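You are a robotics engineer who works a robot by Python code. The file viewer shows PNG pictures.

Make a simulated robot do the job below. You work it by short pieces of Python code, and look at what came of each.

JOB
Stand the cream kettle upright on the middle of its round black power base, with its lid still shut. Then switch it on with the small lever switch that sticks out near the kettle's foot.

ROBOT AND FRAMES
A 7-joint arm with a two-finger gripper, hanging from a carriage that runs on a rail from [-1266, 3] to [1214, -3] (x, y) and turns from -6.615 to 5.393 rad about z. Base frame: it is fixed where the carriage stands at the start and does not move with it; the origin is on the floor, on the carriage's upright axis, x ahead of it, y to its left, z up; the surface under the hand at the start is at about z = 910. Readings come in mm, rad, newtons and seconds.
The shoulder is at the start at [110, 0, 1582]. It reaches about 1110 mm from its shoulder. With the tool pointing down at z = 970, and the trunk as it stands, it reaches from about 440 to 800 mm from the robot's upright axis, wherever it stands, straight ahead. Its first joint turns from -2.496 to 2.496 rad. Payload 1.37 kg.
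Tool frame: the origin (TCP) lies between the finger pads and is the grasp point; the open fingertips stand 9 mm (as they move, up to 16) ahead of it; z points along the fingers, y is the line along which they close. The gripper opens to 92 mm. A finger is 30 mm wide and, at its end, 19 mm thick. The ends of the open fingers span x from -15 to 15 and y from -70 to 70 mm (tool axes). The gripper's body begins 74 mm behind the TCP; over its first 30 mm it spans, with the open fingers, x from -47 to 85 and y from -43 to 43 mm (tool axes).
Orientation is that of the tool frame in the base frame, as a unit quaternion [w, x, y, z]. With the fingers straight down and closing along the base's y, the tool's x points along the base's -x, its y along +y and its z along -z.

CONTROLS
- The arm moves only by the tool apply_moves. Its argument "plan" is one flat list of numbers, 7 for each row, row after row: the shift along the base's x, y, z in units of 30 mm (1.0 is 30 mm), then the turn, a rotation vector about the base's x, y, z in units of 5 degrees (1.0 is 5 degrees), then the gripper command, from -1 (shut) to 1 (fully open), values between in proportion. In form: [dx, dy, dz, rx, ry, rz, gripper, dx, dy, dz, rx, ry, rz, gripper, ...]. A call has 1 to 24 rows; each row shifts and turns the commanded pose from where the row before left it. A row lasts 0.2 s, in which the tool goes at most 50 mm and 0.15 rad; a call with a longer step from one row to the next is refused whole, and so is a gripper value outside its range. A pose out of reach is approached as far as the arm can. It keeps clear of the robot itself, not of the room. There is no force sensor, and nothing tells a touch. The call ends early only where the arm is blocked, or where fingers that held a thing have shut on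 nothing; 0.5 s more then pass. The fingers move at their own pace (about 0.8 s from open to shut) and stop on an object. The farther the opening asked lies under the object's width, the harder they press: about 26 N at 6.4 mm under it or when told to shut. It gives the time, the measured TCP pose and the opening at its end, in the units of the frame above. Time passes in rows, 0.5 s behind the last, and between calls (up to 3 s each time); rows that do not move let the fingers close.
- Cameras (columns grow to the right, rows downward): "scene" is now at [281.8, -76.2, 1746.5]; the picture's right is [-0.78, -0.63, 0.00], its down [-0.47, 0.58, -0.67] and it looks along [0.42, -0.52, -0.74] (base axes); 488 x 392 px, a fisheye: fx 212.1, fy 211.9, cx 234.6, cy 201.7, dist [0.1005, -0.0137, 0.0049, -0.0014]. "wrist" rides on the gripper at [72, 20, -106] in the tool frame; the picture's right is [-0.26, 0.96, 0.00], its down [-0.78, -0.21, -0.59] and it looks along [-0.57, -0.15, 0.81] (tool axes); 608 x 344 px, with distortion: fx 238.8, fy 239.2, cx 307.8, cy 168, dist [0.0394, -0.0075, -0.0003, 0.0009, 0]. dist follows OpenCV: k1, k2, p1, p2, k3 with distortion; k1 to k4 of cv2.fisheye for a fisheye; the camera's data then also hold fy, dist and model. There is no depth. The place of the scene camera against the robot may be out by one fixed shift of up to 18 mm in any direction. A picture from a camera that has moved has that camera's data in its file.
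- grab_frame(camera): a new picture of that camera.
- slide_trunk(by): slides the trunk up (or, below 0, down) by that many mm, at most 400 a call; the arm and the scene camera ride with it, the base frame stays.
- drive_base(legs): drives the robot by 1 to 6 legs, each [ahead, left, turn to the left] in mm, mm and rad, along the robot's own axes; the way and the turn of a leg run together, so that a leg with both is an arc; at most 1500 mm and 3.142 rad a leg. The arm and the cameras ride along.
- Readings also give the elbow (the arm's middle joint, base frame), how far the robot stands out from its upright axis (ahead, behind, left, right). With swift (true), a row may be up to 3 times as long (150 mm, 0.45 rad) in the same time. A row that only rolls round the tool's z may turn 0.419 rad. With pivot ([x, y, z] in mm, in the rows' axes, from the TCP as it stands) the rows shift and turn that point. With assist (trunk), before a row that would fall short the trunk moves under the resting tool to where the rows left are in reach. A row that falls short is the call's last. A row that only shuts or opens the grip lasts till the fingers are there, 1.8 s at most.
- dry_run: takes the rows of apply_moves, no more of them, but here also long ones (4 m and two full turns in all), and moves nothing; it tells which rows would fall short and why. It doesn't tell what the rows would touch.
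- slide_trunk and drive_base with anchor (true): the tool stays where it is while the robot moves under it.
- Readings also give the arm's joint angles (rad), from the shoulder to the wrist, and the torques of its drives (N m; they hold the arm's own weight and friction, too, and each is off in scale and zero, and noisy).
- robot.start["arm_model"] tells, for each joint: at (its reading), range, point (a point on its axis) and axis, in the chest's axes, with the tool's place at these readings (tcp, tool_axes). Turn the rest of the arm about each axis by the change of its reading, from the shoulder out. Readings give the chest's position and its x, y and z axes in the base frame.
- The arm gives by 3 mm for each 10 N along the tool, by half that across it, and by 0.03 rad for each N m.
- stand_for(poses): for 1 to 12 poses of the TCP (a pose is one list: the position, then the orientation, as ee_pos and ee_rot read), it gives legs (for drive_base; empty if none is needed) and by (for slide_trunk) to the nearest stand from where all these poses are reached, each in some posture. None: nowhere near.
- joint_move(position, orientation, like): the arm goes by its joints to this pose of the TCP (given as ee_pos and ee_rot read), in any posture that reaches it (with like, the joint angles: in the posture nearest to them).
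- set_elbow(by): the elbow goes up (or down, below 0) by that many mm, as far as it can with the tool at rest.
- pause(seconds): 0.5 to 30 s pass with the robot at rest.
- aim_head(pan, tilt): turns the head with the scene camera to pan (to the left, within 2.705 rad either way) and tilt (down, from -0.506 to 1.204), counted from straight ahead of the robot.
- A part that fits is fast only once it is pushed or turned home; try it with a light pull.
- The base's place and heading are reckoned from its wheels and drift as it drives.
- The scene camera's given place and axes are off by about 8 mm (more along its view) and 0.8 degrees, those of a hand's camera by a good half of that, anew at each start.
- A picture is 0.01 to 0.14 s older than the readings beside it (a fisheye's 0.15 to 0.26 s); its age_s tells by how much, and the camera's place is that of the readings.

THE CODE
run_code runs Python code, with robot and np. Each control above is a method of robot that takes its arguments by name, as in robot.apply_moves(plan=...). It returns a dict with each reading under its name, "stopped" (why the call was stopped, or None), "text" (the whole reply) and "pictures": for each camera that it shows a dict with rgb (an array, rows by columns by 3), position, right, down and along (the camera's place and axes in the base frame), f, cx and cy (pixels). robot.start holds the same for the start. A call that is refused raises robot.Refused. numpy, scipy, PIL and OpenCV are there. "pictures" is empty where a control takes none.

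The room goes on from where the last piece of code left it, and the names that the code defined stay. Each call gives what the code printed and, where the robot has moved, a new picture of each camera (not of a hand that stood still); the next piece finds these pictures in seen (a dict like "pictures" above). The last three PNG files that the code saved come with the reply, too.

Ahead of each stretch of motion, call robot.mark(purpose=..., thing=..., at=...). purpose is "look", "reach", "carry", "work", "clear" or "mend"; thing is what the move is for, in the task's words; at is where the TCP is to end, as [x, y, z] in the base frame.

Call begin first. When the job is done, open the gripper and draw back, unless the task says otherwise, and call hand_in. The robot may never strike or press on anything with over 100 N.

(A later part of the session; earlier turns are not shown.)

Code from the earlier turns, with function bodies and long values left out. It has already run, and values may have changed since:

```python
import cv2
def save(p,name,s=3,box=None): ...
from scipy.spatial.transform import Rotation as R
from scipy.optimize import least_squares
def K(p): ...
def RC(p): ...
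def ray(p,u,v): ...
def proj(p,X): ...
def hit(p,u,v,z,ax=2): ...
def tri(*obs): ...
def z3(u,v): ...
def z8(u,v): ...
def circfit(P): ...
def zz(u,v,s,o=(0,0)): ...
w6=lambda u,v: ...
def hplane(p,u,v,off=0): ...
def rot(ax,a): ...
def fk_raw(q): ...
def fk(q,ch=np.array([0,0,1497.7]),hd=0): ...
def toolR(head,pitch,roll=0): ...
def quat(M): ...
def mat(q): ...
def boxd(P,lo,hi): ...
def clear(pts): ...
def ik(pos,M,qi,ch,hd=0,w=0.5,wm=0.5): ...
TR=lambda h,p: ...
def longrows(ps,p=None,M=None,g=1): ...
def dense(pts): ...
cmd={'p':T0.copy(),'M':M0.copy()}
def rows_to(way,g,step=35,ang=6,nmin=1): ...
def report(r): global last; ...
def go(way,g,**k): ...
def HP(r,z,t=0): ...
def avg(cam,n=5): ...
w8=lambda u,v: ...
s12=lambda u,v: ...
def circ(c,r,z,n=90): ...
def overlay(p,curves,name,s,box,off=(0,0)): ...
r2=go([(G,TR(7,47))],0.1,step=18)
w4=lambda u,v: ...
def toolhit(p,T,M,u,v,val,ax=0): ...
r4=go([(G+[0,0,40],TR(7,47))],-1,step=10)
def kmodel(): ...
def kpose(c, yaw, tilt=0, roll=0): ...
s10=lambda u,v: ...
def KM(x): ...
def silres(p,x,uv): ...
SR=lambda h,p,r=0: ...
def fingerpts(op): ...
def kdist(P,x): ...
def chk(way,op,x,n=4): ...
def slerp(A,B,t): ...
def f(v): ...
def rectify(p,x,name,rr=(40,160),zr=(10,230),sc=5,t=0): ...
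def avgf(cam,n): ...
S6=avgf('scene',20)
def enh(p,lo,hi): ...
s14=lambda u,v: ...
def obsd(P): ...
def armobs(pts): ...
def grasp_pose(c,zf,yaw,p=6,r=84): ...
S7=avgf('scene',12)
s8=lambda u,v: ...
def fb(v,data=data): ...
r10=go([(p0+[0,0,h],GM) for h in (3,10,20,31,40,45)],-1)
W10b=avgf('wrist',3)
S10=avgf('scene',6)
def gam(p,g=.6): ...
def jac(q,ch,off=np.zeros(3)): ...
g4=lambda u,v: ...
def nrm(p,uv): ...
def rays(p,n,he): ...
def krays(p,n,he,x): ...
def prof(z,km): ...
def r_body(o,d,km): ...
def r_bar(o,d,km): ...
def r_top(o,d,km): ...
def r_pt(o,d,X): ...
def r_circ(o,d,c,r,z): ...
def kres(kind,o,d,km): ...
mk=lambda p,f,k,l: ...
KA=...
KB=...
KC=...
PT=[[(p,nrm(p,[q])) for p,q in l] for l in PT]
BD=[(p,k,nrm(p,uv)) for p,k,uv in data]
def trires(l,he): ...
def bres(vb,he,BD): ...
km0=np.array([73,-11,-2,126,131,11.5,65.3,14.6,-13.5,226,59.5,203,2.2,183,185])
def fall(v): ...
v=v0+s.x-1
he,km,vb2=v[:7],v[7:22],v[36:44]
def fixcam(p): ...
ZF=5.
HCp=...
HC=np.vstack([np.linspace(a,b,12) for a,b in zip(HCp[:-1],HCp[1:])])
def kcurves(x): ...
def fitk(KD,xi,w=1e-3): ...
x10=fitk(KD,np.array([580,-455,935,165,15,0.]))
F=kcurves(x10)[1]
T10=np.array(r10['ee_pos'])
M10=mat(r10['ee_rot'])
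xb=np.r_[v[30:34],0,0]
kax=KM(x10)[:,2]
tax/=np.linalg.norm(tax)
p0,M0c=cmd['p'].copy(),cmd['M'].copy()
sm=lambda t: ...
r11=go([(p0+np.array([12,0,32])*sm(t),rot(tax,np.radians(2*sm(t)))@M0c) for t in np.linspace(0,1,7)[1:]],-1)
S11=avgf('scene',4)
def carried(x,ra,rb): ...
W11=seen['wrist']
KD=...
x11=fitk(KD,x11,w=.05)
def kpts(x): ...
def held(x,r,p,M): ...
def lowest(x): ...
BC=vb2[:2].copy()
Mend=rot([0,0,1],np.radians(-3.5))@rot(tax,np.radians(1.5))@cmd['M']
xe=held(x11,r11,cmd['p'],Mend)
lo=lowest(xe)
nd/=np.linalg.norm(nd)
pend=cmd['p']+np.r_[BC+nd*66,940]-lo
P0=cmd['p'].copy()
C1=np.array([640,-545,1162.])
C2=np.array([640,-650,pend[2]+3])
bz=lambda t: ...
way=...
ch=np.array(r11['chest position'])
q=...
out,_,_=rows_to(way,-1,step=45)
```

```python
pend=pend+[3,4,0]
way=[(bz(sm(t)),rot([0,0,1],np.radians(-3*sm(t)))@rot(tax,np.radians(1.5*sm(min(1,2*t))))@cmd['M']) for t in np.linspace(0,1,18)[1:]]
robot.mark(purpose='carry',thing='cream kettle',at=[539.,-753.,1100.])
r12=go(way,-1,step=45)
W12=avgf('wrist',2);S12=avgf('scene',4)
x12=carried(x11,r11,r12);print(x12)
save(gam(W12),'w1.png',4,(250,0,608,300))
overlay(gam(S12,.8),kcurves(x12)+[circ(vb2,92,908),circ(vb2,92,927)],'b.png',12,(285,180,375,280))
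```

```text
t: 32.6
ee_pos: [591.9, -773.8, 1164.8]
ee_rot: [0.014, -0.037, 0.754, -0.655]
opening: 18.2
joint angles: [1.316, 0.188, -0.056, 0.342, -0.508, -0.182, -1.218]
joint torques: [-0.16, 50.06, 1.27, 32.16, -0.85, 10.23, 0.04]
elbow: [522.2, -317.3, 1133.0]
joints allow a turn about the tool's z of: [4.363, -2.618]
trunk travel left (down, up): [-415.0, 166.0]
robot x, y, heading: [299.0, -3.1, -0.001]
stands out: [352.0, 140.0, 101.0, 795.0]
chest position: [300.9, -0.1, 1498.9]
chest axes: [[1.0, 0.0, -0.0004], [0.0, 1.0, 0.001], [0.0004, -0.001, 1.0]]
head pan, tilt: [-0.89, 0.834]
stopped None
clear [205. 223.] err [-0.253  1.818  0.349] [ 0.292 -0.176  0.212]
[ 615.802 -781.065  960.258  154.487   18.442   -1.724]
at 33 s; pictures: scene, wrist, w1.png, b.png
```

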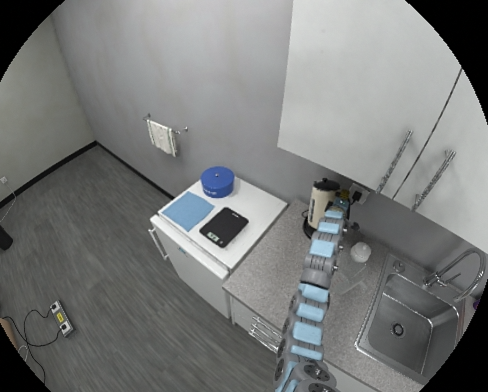

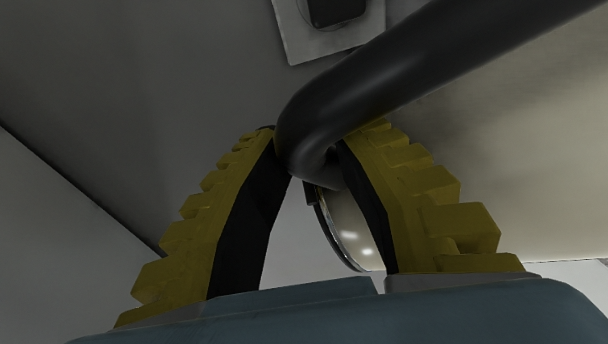

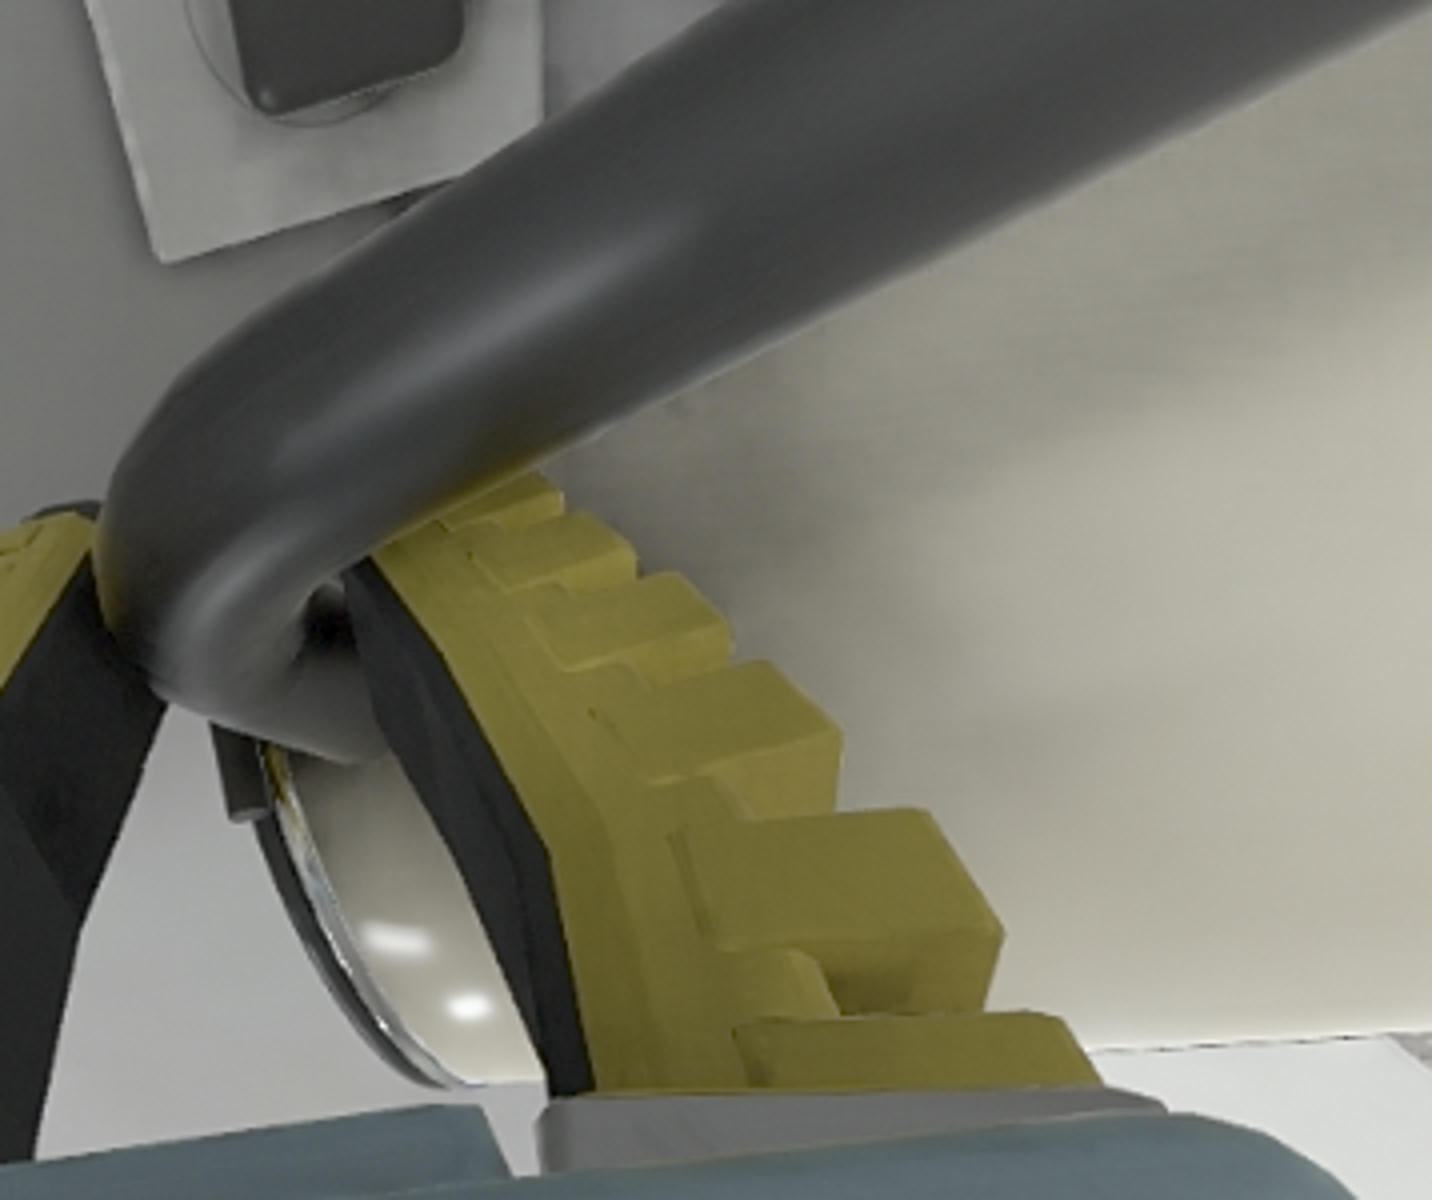

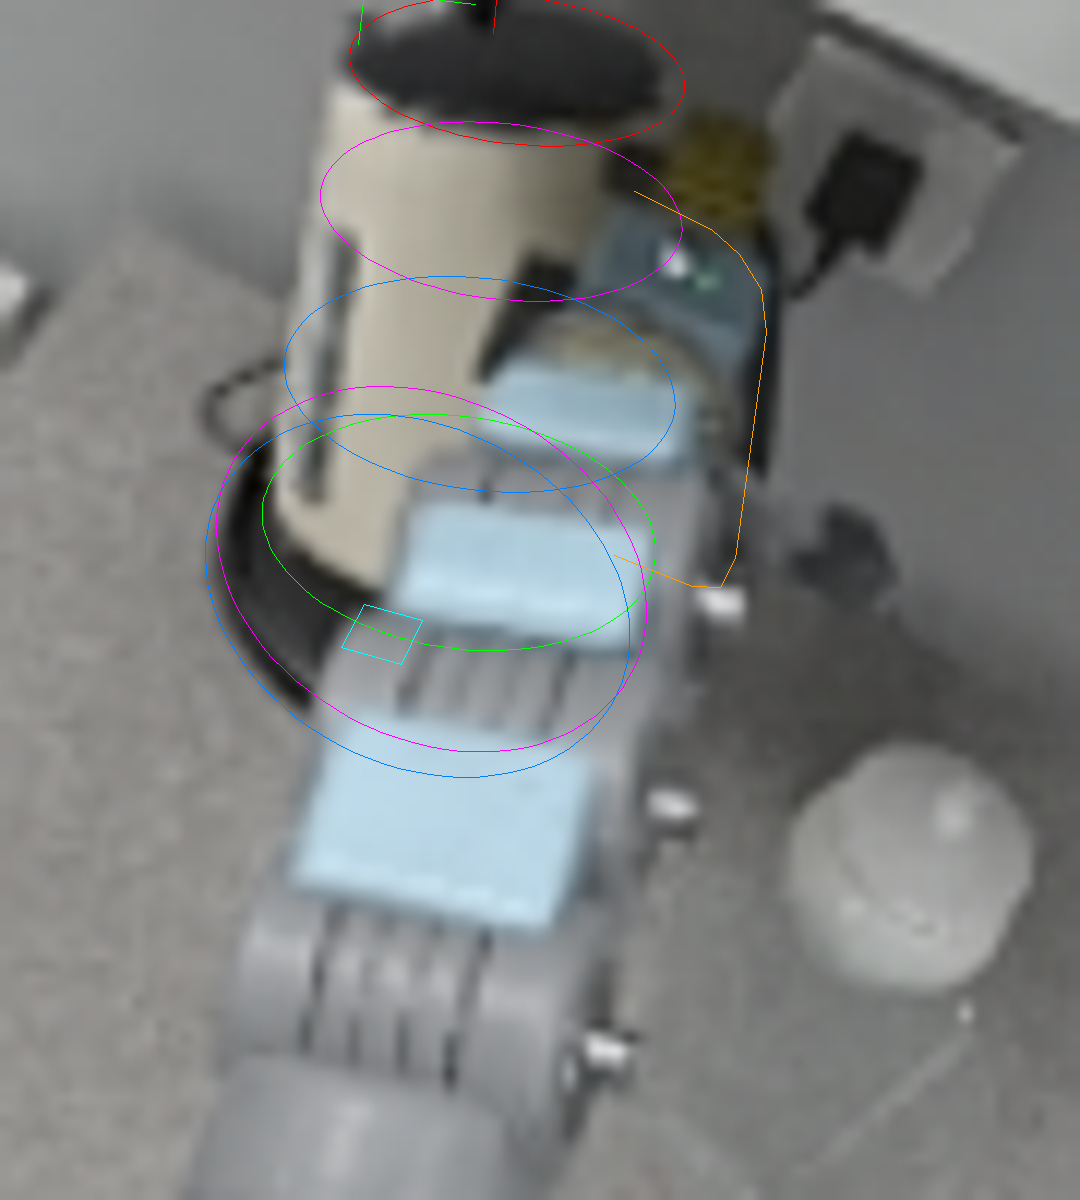

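```python
W12b=avgf('wrist',3);S12=avgf('scene',8);print(np.abs(W12b['fl']-W12['fl']).mean())
from scipy.ndimage import map_coordinates
def snap(p,uv,nv,w=2.5):
    g=p.get('fl',p['rgb']).astype(float).mean(2);out=[]
    for q,n in zip(np.array(uv,float),np.broadcast_to(np.array(nv,float),np.shape(uv))):
        n=n/np.linalg.norm(n);t=np.arange(-w,w+.01,.1);tt=np.array([-n[1],n[0]])
        v_=np.mean([map_coordinates(g,(q+k*tt+t[:,None]*n)[:,::-1].T,order=3,mode='nearest') for k in (-1,0,1)],0)
        out.append(q+t[np.argmax(abs(np.gradient(v_)))]*n)
    return np.array(out)
G4=lambda l:[g4(*q) for q in l]
KE=[(W12b,'body',nrm(W12b,snap(W12b,G4([(495,1085),(525,1083),(1110,1051),(1270,1039),(1380,1032)]),(0,1)))),
(W12b,'bar',nrm(W12b,snap(W12b,G4([(500,148),(600,82),(700,16),(570,450),(820,313),(1100,170),(1400,16)]),(.5,.87)))),mk(W12b,g4,'hR',[(252,813)]),
(W12b,'lid',nrm(W12b,snap(W12b,G4([(270,880),(308,962),(358,1036),(410,1082)]),[(1,-.4),(1,-.5),(1,-.8),(.5,-1)])))]
x12=fitk(KE,x12,w=.05);print(x12,lowest(x12))
save(gam(S6,.8),'a.png',8,(165,145,325,275));save(gam(S7,.8),'b.png',8,(215,175,375,320))
```

```text
4.481276509162927
res [-1.1 -1.1 -0.2  0.3  0.3  0.1  0.   0.2  0.5  0.1 -0.1 -0.6 -0.4 -2.1
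  0.5 -0.9 -0.8 -0.4 -1.3] sd [1.437 0.873 0.33  0.352 0.577 0.208]
[ 613.87  -781.74   959.387  153.965   19.784   -2.134] [ 677.178 -821.157  937.717]
at 33 s; pictures: a.png, b.png
```

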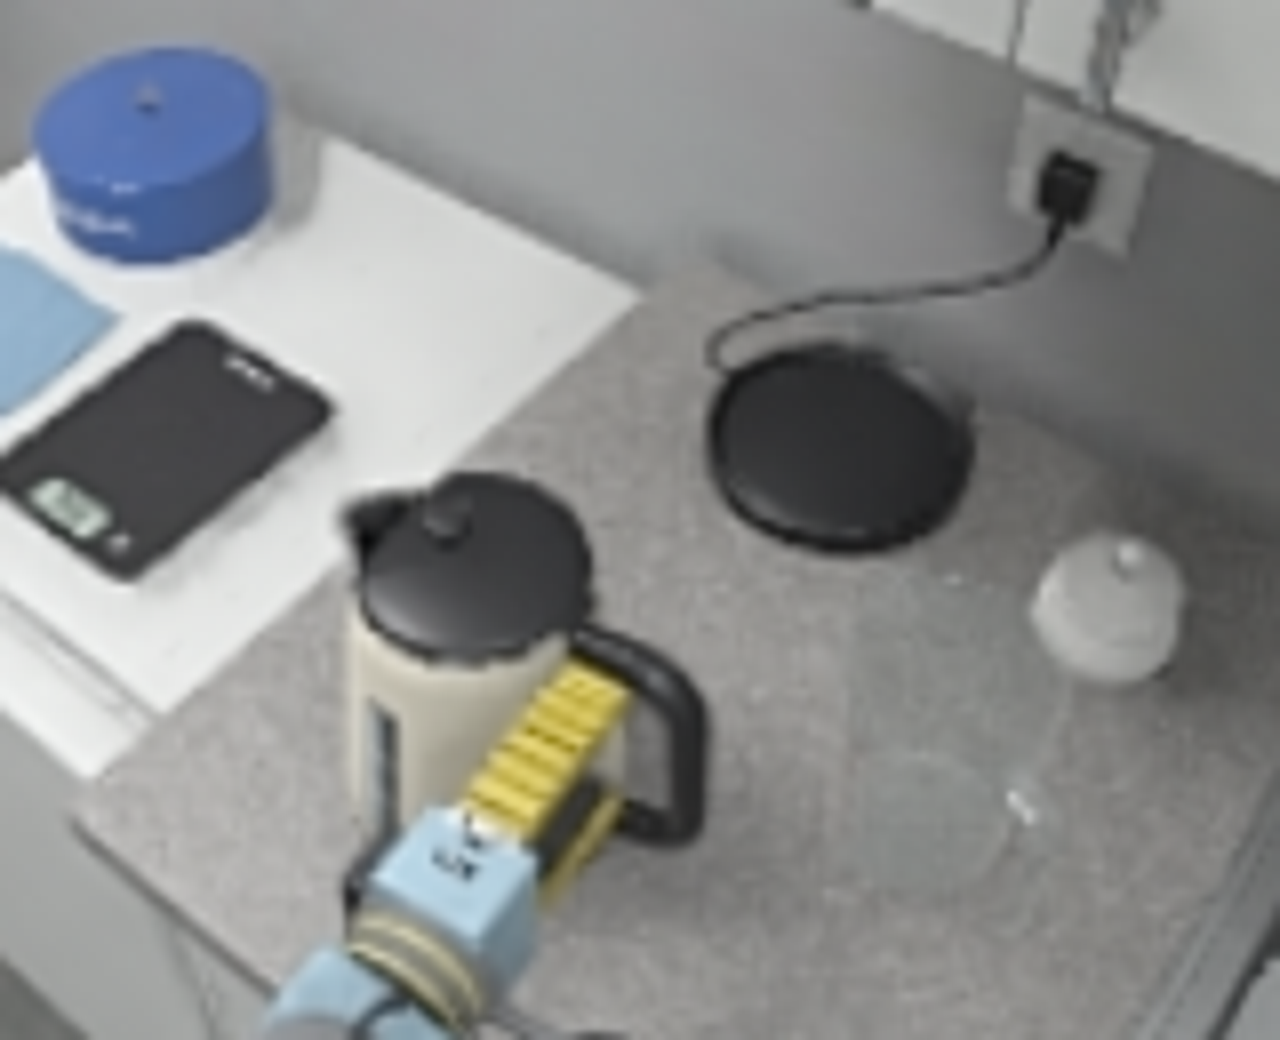

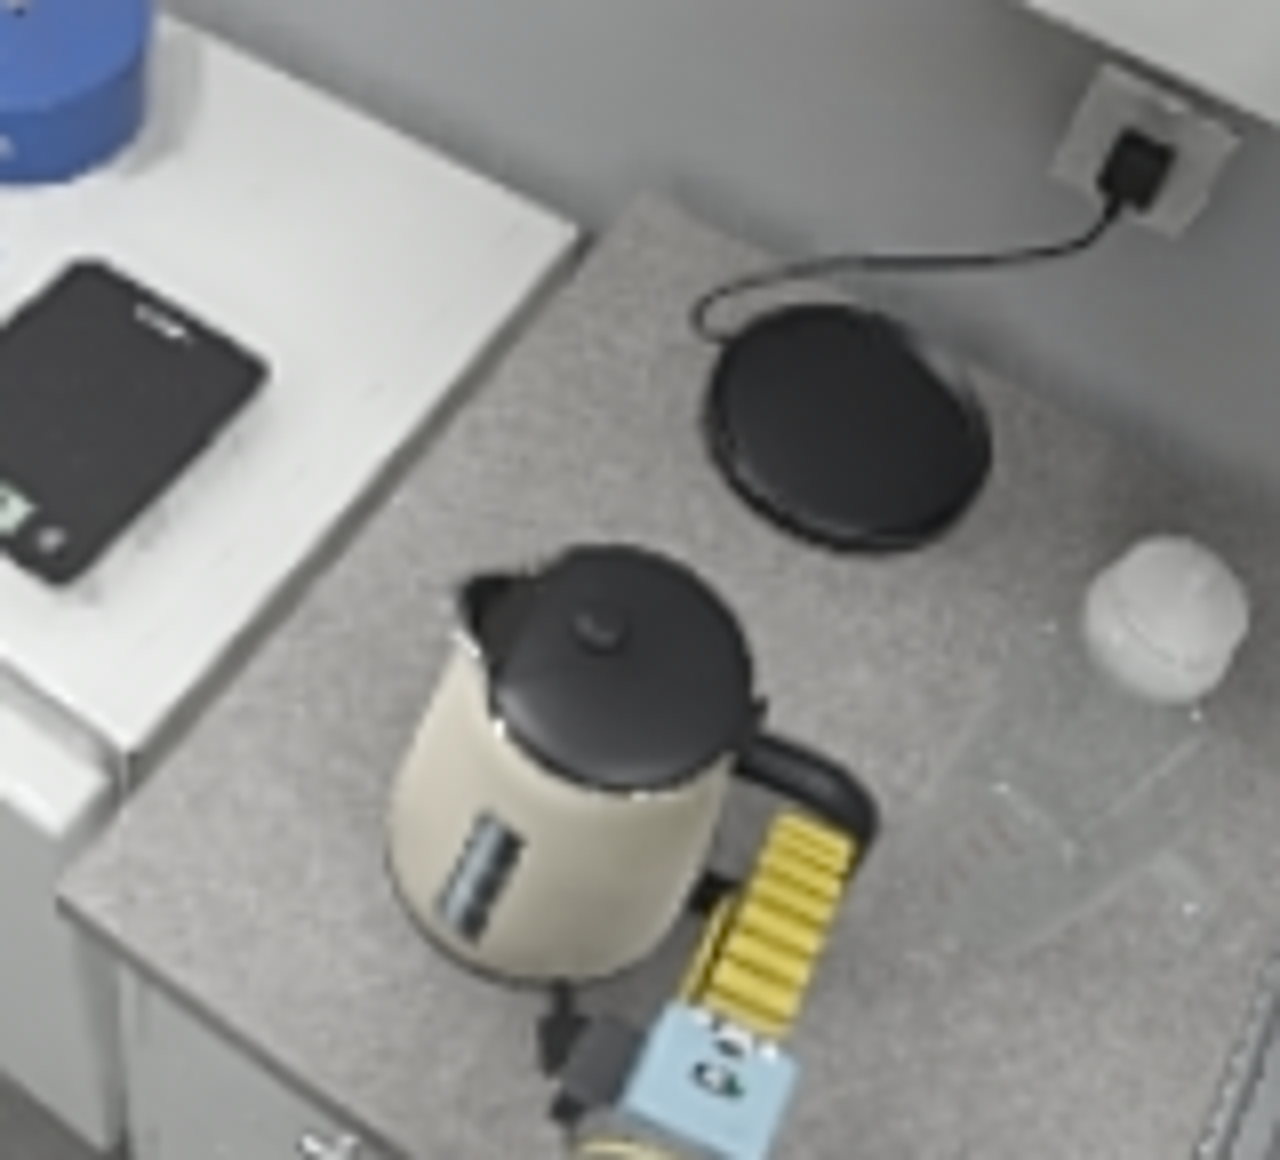

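```python
def nrmS(p,uv):
    n=cv2.fisheye.undistortPoints(np.array(uv,float).reshape(-1,1,2),K(p),np.array(p['dist'],float)).reshape(-1,2);return np.c_[n,np.ones(len(n))]
a8=lambda u,v: zz(u,v,8,(165,145));b8=lambda u,v: zz(u,v,8,(215,175));c12=lambda u,v: zz(u,v,12,(285,180))
_rays=rays;SE=np.zeros(7)
def rays(p,n,he): return _rays(p,n,SE if p['model']=='fisheye' else he)
sp_=lambda p,q:(p,nrmS(p,[q]));wp_=lambda p,q:(p,nrm(p,[q]))
PT2=[list(l) for l in PT]
PT2[0]+=[sp_(S6,a8(73,818)),sp_(S7,b8(56,890))];PT2[1]+=[sp_(S7,b8(642,190))];PT2[2]+=[sp_(S6,a8(148,97))];PT2[3]+=[sp_(S6,a8(251,374)),sp_(S7,b8(161,323))]
PT2[4]+=[sp_(S6,a8(1028,93)),sp_(S7,b8(1105,60)),sp_(S12,c12(820,35)),wp_(W12,g4(161,266))];PT2[5]+=[sp_(S6,a8(1008,200)),sp_(S7,b8(1049,172))]
def outl(p,f,l,c):
    uv=np.array([f(*q) for q in l]);nv=uv-f(*c);nv/=np.linalg.norm(nv,axis=1)[:,None];return p,snap(p,uv,nv,1.5),nv
SB=[('foot',outl(S6,a8,[(712,480),(750,525),(840,553),(920,535)],(840,450))),('top',outl(S6,a8,[(712,410),(760,362),(810,346),(975,455)],(840,450))),
('foot',outl(S7,b8,[(703,430),(735,495),(800,540),(870,553),(940,535)],(847,428))),('top',outl(S7,b8,[(745,332),(820,303),(870,314),(992,440)],(847,428)))]
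SL=[(0,outl(S6,a8,[(480,473),(550,493),(592,560),(480,660),(400,645),(362,590)],(475,565))),(0,outl(S7,b8,[(620,543),(700,572),(752,660),(680,785),(560,778),(495,690)],(622,668))),(1,outl(S12,c12,[(345,62),(420,110),(560,128),(660,75),(560,18)],(505,70)))]
def fall2(v):
    global SE
    he,km,xa,xb,xc,vb,xd=v[:7],v[7:22],np.r_[v[22:26],0,0],np.r_[v[26:30],0,0],v[30:36],v[36:44],v[44:50];SE=v[50:57];sh=v[57]
    o_=[kres(k,*krays(p,n,he,x),km) for l,x in ((KA,xa),(KB,xb),(KC,xc),(KE,xd)) for p,k,n in l]
    tr=[trires(l,he) for l in PT2];o_+=[t[1] for t in tr]+[bres(vb,he,BD)]
    o_+=[bres(vb,he,[(p,k,nrmS(p,uv+sh*nv)) for k,(p,uv,nv) in SB])*.6]
    o_+=[r_circ(*krays(p,nrmS(p,uv+sh*nv),he,(xb,xd)[i]),(0,0),km[10]+km[12],km[11]-1)*.3 for i,(p,uv,nv) in SL]
    o_+=[he/[4,4,5,.5,.5,.5,.01]*.5,SE/[10,10,14,.8,.8,.8,.01]*.5,[sh],(km-km0)/np.r_[[6]*12,.5,6,6],(xc-xb)/[1.5,1.5,1.5,1,.3,.3],[xa[2]-xb[2],(tr[0][0][2]-tr[1][0][2])/2,(tr[0][0][2]-vb[3])/2]]
    return np.concatenate(o_)
v0=np.r_[v[:44],x12,np.zeros(8)]
s=least_squares(lambda d:fall2(v0+(d-1)),np.ones(58),diff_step=1e-3,loss='soft_l1',max_nfev=30);v2=v0+s.x-1;fall2(v2)
sd=np.sqrt(np.diag(np.linalg.inv(s.jac.T@s.jac)))*.55
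print('he',v2[:7],'\nkm',v2[7:22],'\n',v2[22:36],'\nbase',v2[36:44],sd[36:44],'\nheld',v2[44:50],sd[44:50],'\nSE',v2[50:],'rms',np.sqrt(np.mean(s.fun**2)),np.abs(s.fun).max());print([trires(l,v2[:7])[0] for l in PT2])
```

```text
he [-0.724  3.542 10.85  -0.063 -0.183 -0.029 -0.005] 
km [ 71.181 -11.096  -1.206 122.639 129.304  11.544  61.408  14.12  -13.058
 227.627  57.274 209.18    1.441 184.844 184.702] 
 [ 721.364 -438.093  903.898  186.582  639.471 -444.717  904.112  186.682
  640.859 -444.807  904.533  186.795   -0.114   -0.264] 
base [ 621.783 -790.163   90.924  909.754   91.007  929.675   81.053  922.124] [1.279 1.443 0.693 0.978 0.468 1.031 0.763 1.297] 
held [ 612.965 -780.402  958.584  153.956   21.526   -2.344] [2.766 1.695 1.179 0.535 0.869 0.366] 
SE [-2.151  2.426 -0.91   0.527 -0.036  0.891  0.003  0.144] rms 0.4919489756326878 1.752210177757009
[array([ 820.223, -277.687,  910.978]), array([ 821.954, -897.998,  910.346]), array([1263.924, -748.728,  949.601]), array([1031.57 , -627.173,  869.008]), array([ 583.727, -903.297, 1161.657]), array([ 583.27 , -898.731, 1079.993])]
at 33 s; pictures: none, as the robot has not moved
```

```python
he,km,vb2=v2[:7],v2[7:22],v2[36:44];SE=v2[50:57];ZF=6.
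def fixS(p):
    a=dict(p);Rc=RC(p);a['position']=p['position']+Rc@SE[:3];Rn=Rc@R.from_rotvec(np.radians(SE[3:6])).as_matrix()
    a['right'],a['down'],a['along']=Rn.T;a['f']=p['f']/(1+SE[6]);a['fy']=p['fy']/(1+SE[6]);return a
for z in (1045,1060,1075): print(z,circfit([hit(fixS(S7),*(s8(*q)-[0,.6]),z) for q in [(815,700),(850,770),(920,815),(1015,805),(1065,720),(1030,645),(950,595)]])[:2],circfit([hit(fixS(S6),*(s14(*q)-[0,.6]),z) for q in [(200,390),(225,490),(275,550),(420,575),(560,545),(620,420),(600,325),(520,265)]])[:2])
print('jug foot',circfit([hit(fixS(S7),*(s8(*q)-[0,.6]),910) for q in [(745,800),(750,855),(785,895),(830,912),(875,902)]]))
xh=v2[44:50]*.7+x12*.3;BC=np.array([621.3,-791]);RF=76.5
F=circ((0,0),RF,ZF,1440)@KM(xh).T+xh[:3];lo=F[F[:,2].argmin()]
kax=KM(xh)[:,2];tax=np.cross([0,0,1.],kax);th=np.arcsin(np.linalg.norm(tax));tax/=np.linalg.norm(tax)
cfin=lo+rot(tax,-th)@(xh[:3]+kax*ZF-lo);shift=np.r_[BC,921]-cfin;print('low',lo,'cfin',cfin,'shift',shift,np.degrees(th))
T12=np.array(r12['ee_pos']);M12=mat(r12['ee_rot']);print((kcurves(xh)[4][:3]-T12)@M12)
pin=xh[:3]+KM(xh)@[80,0,185];P0=cmd['p'].copy();Mc=cmd['M'].copy()
way=[(P0+shift*[a_,a_,b_],Mc) for a_,b_ in [(.3,.1),(.7,.35),(.95,.7),(1,1)]]
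for t in np.linspace(0,1,13)[1:]:
    f_=.25*t+.75*sm(t)
    way.append((P0+shift+(rot(tax,-th*f_)-np.eye(3))@(pin-lo)+[0,0,-1.5*np.sin(np.pi*t)],Mc))
q=np.array(r12['joint angles']);ch=np.array(r12['chest position'])
cam=np.array([[80+a_,20+b_,-116+c_] for a_ in (-18,18) for b_ in (-18,18) for c_ in (-18,18)])
for p,M in way[3::3]:
    q,e=ik(p,M,q,ch,w=.5,wm=.3);print(p.round(1),'hand',obsd(fingerpts(18)@M.T+p).min().round(),'cam',obsd(cam@M.T+p).min().round(),'arm',round(armobs(fk(q,ch)[0])))
print('ymin',(kpts(xh)+shift)[:,1].min())
out,_,_=rows_to(way,-1);print(len(out),robot.dry_run(plan=[float(x) for r_ in out for x in r_])['text'])
```

```text
1045 (array([ 432.896, -584.934]), np.float64(63.27607727087623)) (array([ 440.793, -584.243]), np.float64(64.63184757680467))
1060 (array([ 436.102, -573.995]), np.float64(61.92160082470258)) (array([ 437.391, -573.294]), np.float64(63.247757021126944))
1075 (array([ 439.307, -563.055]), np.float64(60.56712437853423)) (array([ 433.989, -562.345]), np.float64(61.8636664654584))
jug foot (array([ 432.931, -572.12 ]), np.float64(46.23612480186309), np.float64(0.26956340457595107))
low [ 675.354 -820.136  936.856] cfin [ 610.722 -779.209  936.856] shift [ 10.578 -11.791 -15.856] 21.12119889464676
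[[-25.939   9.204  21.387]
 [  2.21   -1.566   3.53 ]
 [ 13.735  -1.666  -3.429]]
[ 602.7 -787.4 1148.6] hand 78.0 cam 82.0 arm 96
[ 590.4 -779.6 1141.7] hand 66.0 cam 71.0 arm 84
[ 569.3 -766.2 1128.5] hand 47.0 cam 54.0 arm 62
[ 549.7 -753.8 1113.3] hand 30.0 cam 37.0 arm 41
[ 539.4 -747.2 1104.4] hand 19.0 cam 26.0 arm 30
ymin -890.1793371198781
16 every row is in reach
at 33 s; pictures: scene, wrist
```

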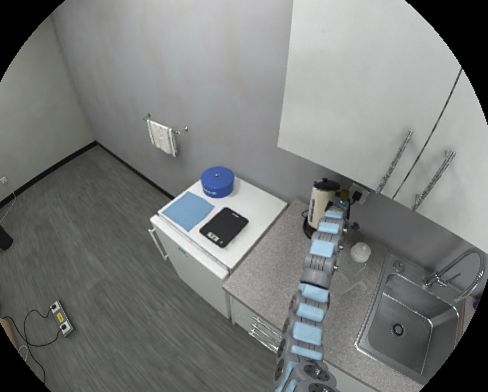

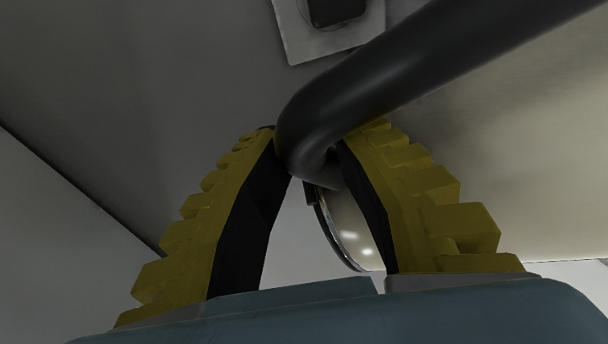

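```python
OBS=[((436,-573),65,1062),((484,-602),16,1062),((366,-534),25,1055),((409,-738),52,1010)]
r13=go(way,-1)
W13=avgf('wrist',2);S13=avgf('scene',4)
x13=np.r_[BC,921-ZF,154,0,0]
save(gam(W13),'w1.png',4,(250,0,608,300))
overlay(fixS(gam(S13,.8)),kcurves(x13)+[circ(vb2,91,910),circ(vb2,91,929.5)],'b.png',12,(285,180,375,280))
```

```text
t: 36.1
ee_pos: [540.0, -748.0, 1107.0]
ee_rot: [0.017, -0.028, 0.751, -0.659]
opening: 24.0
joint angles: [1.37, 0.14, -0.03, 0.353, -0.431, -0.138, -1.218]
joint torques: [0.1, 15.52, 3.52, 4.19, -1.19, -0.3, -1.1]
elbow: [481.1, -280.0, 1093.1]
joints allow a turn about the tool's z of: [6.109, -2.967]
trunk travel left (down, up): [-415.0, 166.0]
robot x, y, heading: [299.0, -3.1, -0.001]
stands out: [352.0, 140.0, 100.0, 769.0]
chest position: [300.8, -1.3, 1498.0]
chest axes: [[1.0, 0.0, 0.0003], [0.0, 1.0, -0.0004], [-0.0003, 0.0004, 1.0]]
head pan, tilt: [-0.89, 0.834]
stopped None
clear [264. 184.] err [ 0.595 -0.751  2.619] [-0.254 -1.133 -0.331]
at 36 s; pictures: scene, wrist, w1.png, b.png
```

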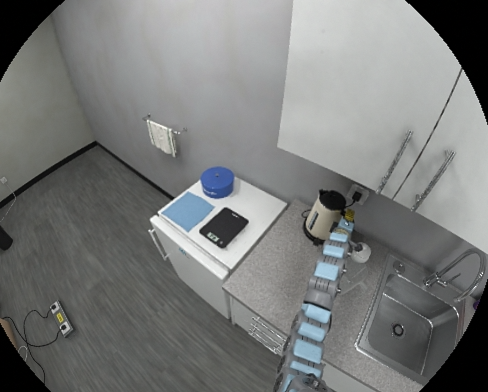

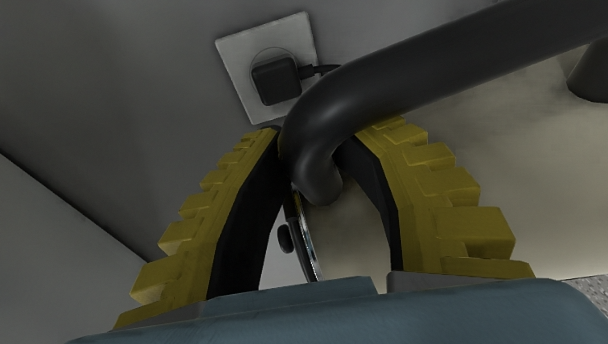

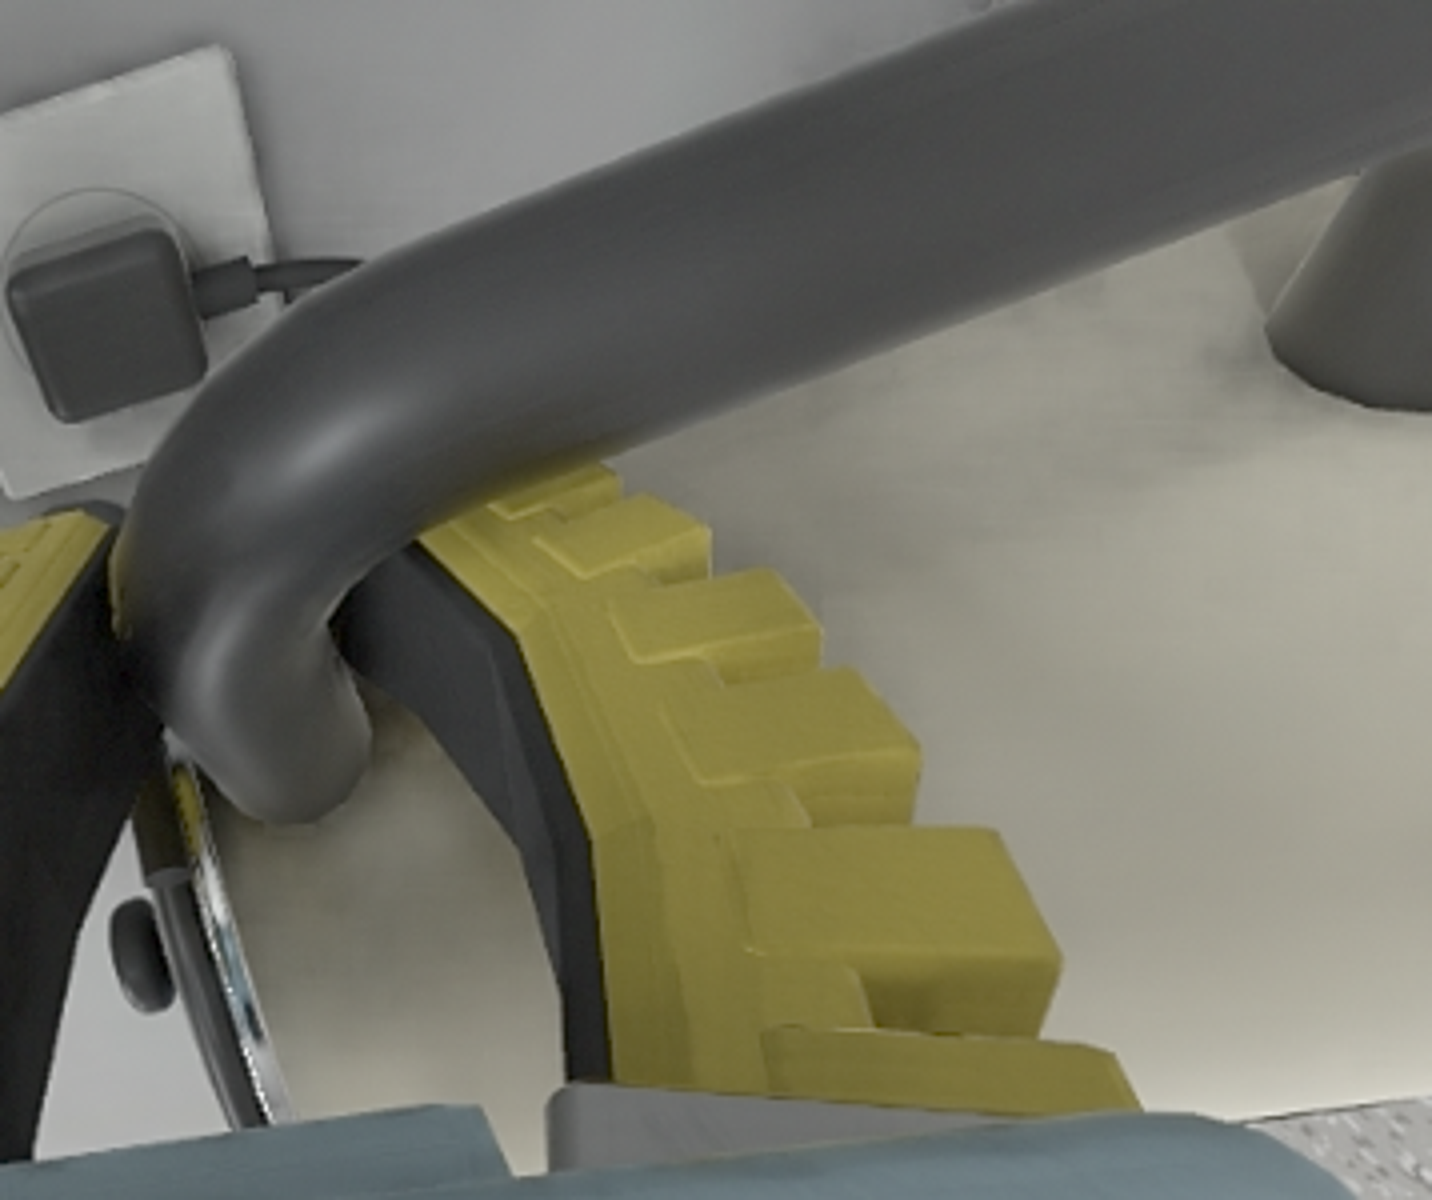

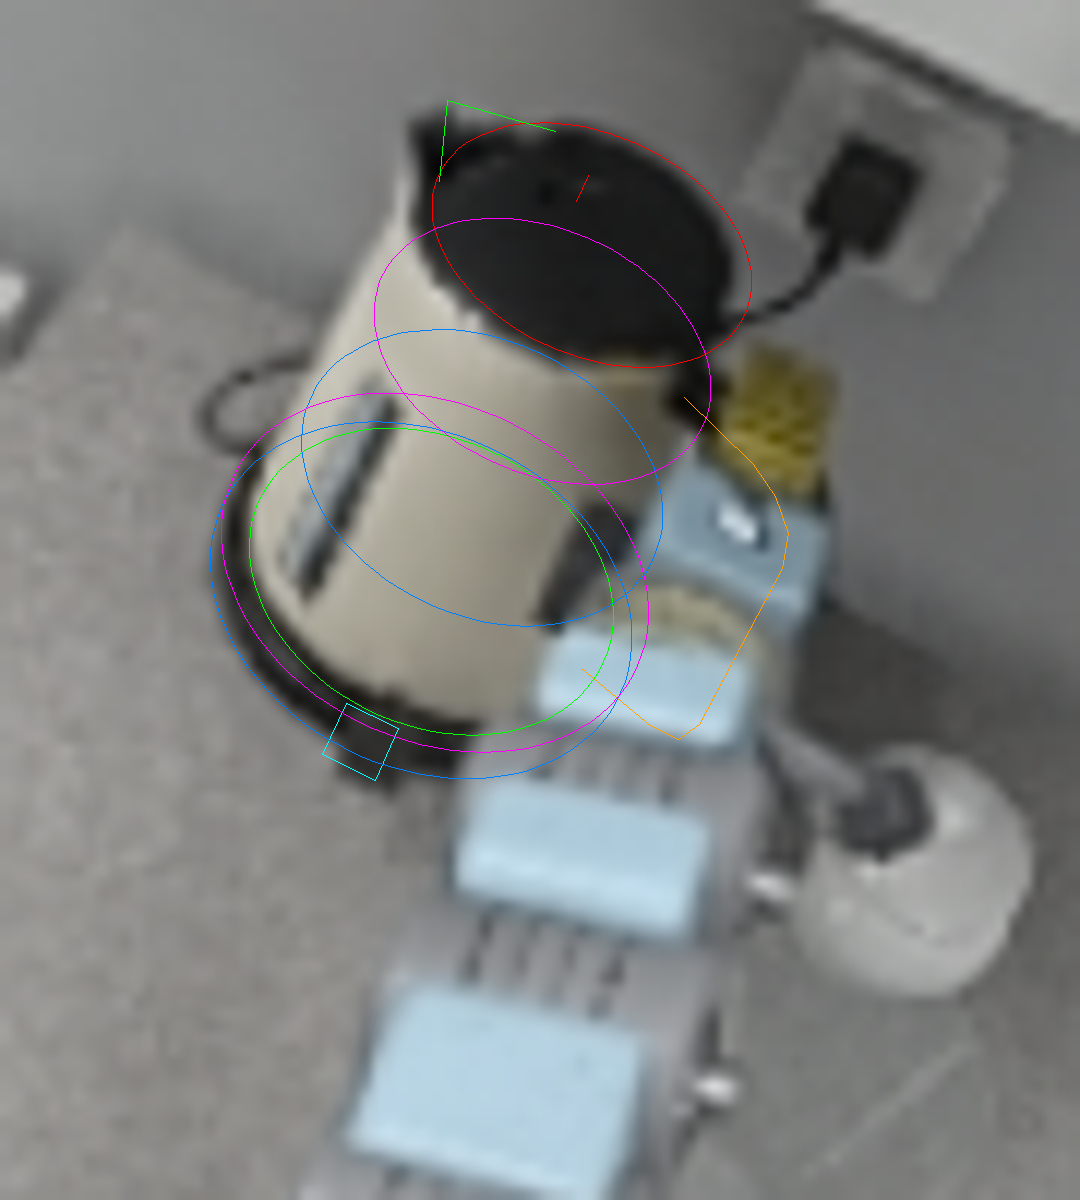

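```python
W13=avgf('wrist',3)
KF=[(W13,'body',nrm(W13,snap(W13,G4([(1265,1119),(1340,1109),(1420,1098)]),(0.13,1)))),
(W13,'bar',nrm(W13,snap(W13,G4([(560,181),(760,102),(980,19),(640,446),(850,367),(1100,272),(1340,180)]),(.36,.93)))),mk(W13,g4,'hR',[(168,877)]),mk(W13,g4,'knob',[(143,955)]),
(W13,'lid',nrm(W13,snap(W13,G4([(187,1030),(207,1080),(228,1120)]),(1,-.4))))]
x13=fitk(KF,x13,w=.02);print(x13)
T13=np.array(r13['ee_pos']);M13=mat(r13['ee_rot']);print((kcurves(x13)[4]-T13)@M13)
PZ=[0,25,75,124,151,194,204];PR=list(prof(np.array(PZ,float),km))
for op in (18,35,45,55): print(op,kdist(fingerpts(op)@M13.T+T13,x13))
```

```text
res [-0.1  0.2  0.3  0.2 -0.  -0.5  0.3  0.1 -0.2 -0.4  0.6  1.5 -0.1  0.1
  0.5 -0.2 -0.5 -0.6 -0.9] sd [1.021 0.483 0.266 0.303 0.317 0.151]
[ 622.343 -779.735  921.206  160.091    0.098    1.305]
[[-27.132   0.214   9.347]
 [  4.939   0.859  -4.736]
 [ 16.848   5.11   -9.357]
 [ 26.921  13.688 -12.509]
 [ 31.493  27.833 -12.385]
 [ 37.388 117.206  -1.432]
 [ 34.17  131.823   2.208]
 [ 23.17  138.014   8.011]
 [-10.738 144.661  24.013]]
18 [ 5.386 -1.092  0.463]
35 [ 4.902  3.606 -0.375]
45 [4.94  4.732 0.378]
55 [5.273 5.964 6.454]
at 36 s; pictures: none, as the robot has not moved
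```

```python
S13=avgf('scene',24)
box=(295,183,355,252)
save(gam(S13,.55),'a.png',17,box);save(gam(S7,.55),'b.png',17,box)
overlay(fixS(gam(S13,.55)),kcurves(x13)+[circ(vb2,91,910),circ(vb2,91,929.5)],'c.png',17,box)
```

```text
at 36 s; pictures: a.png, b.png, c.png
```

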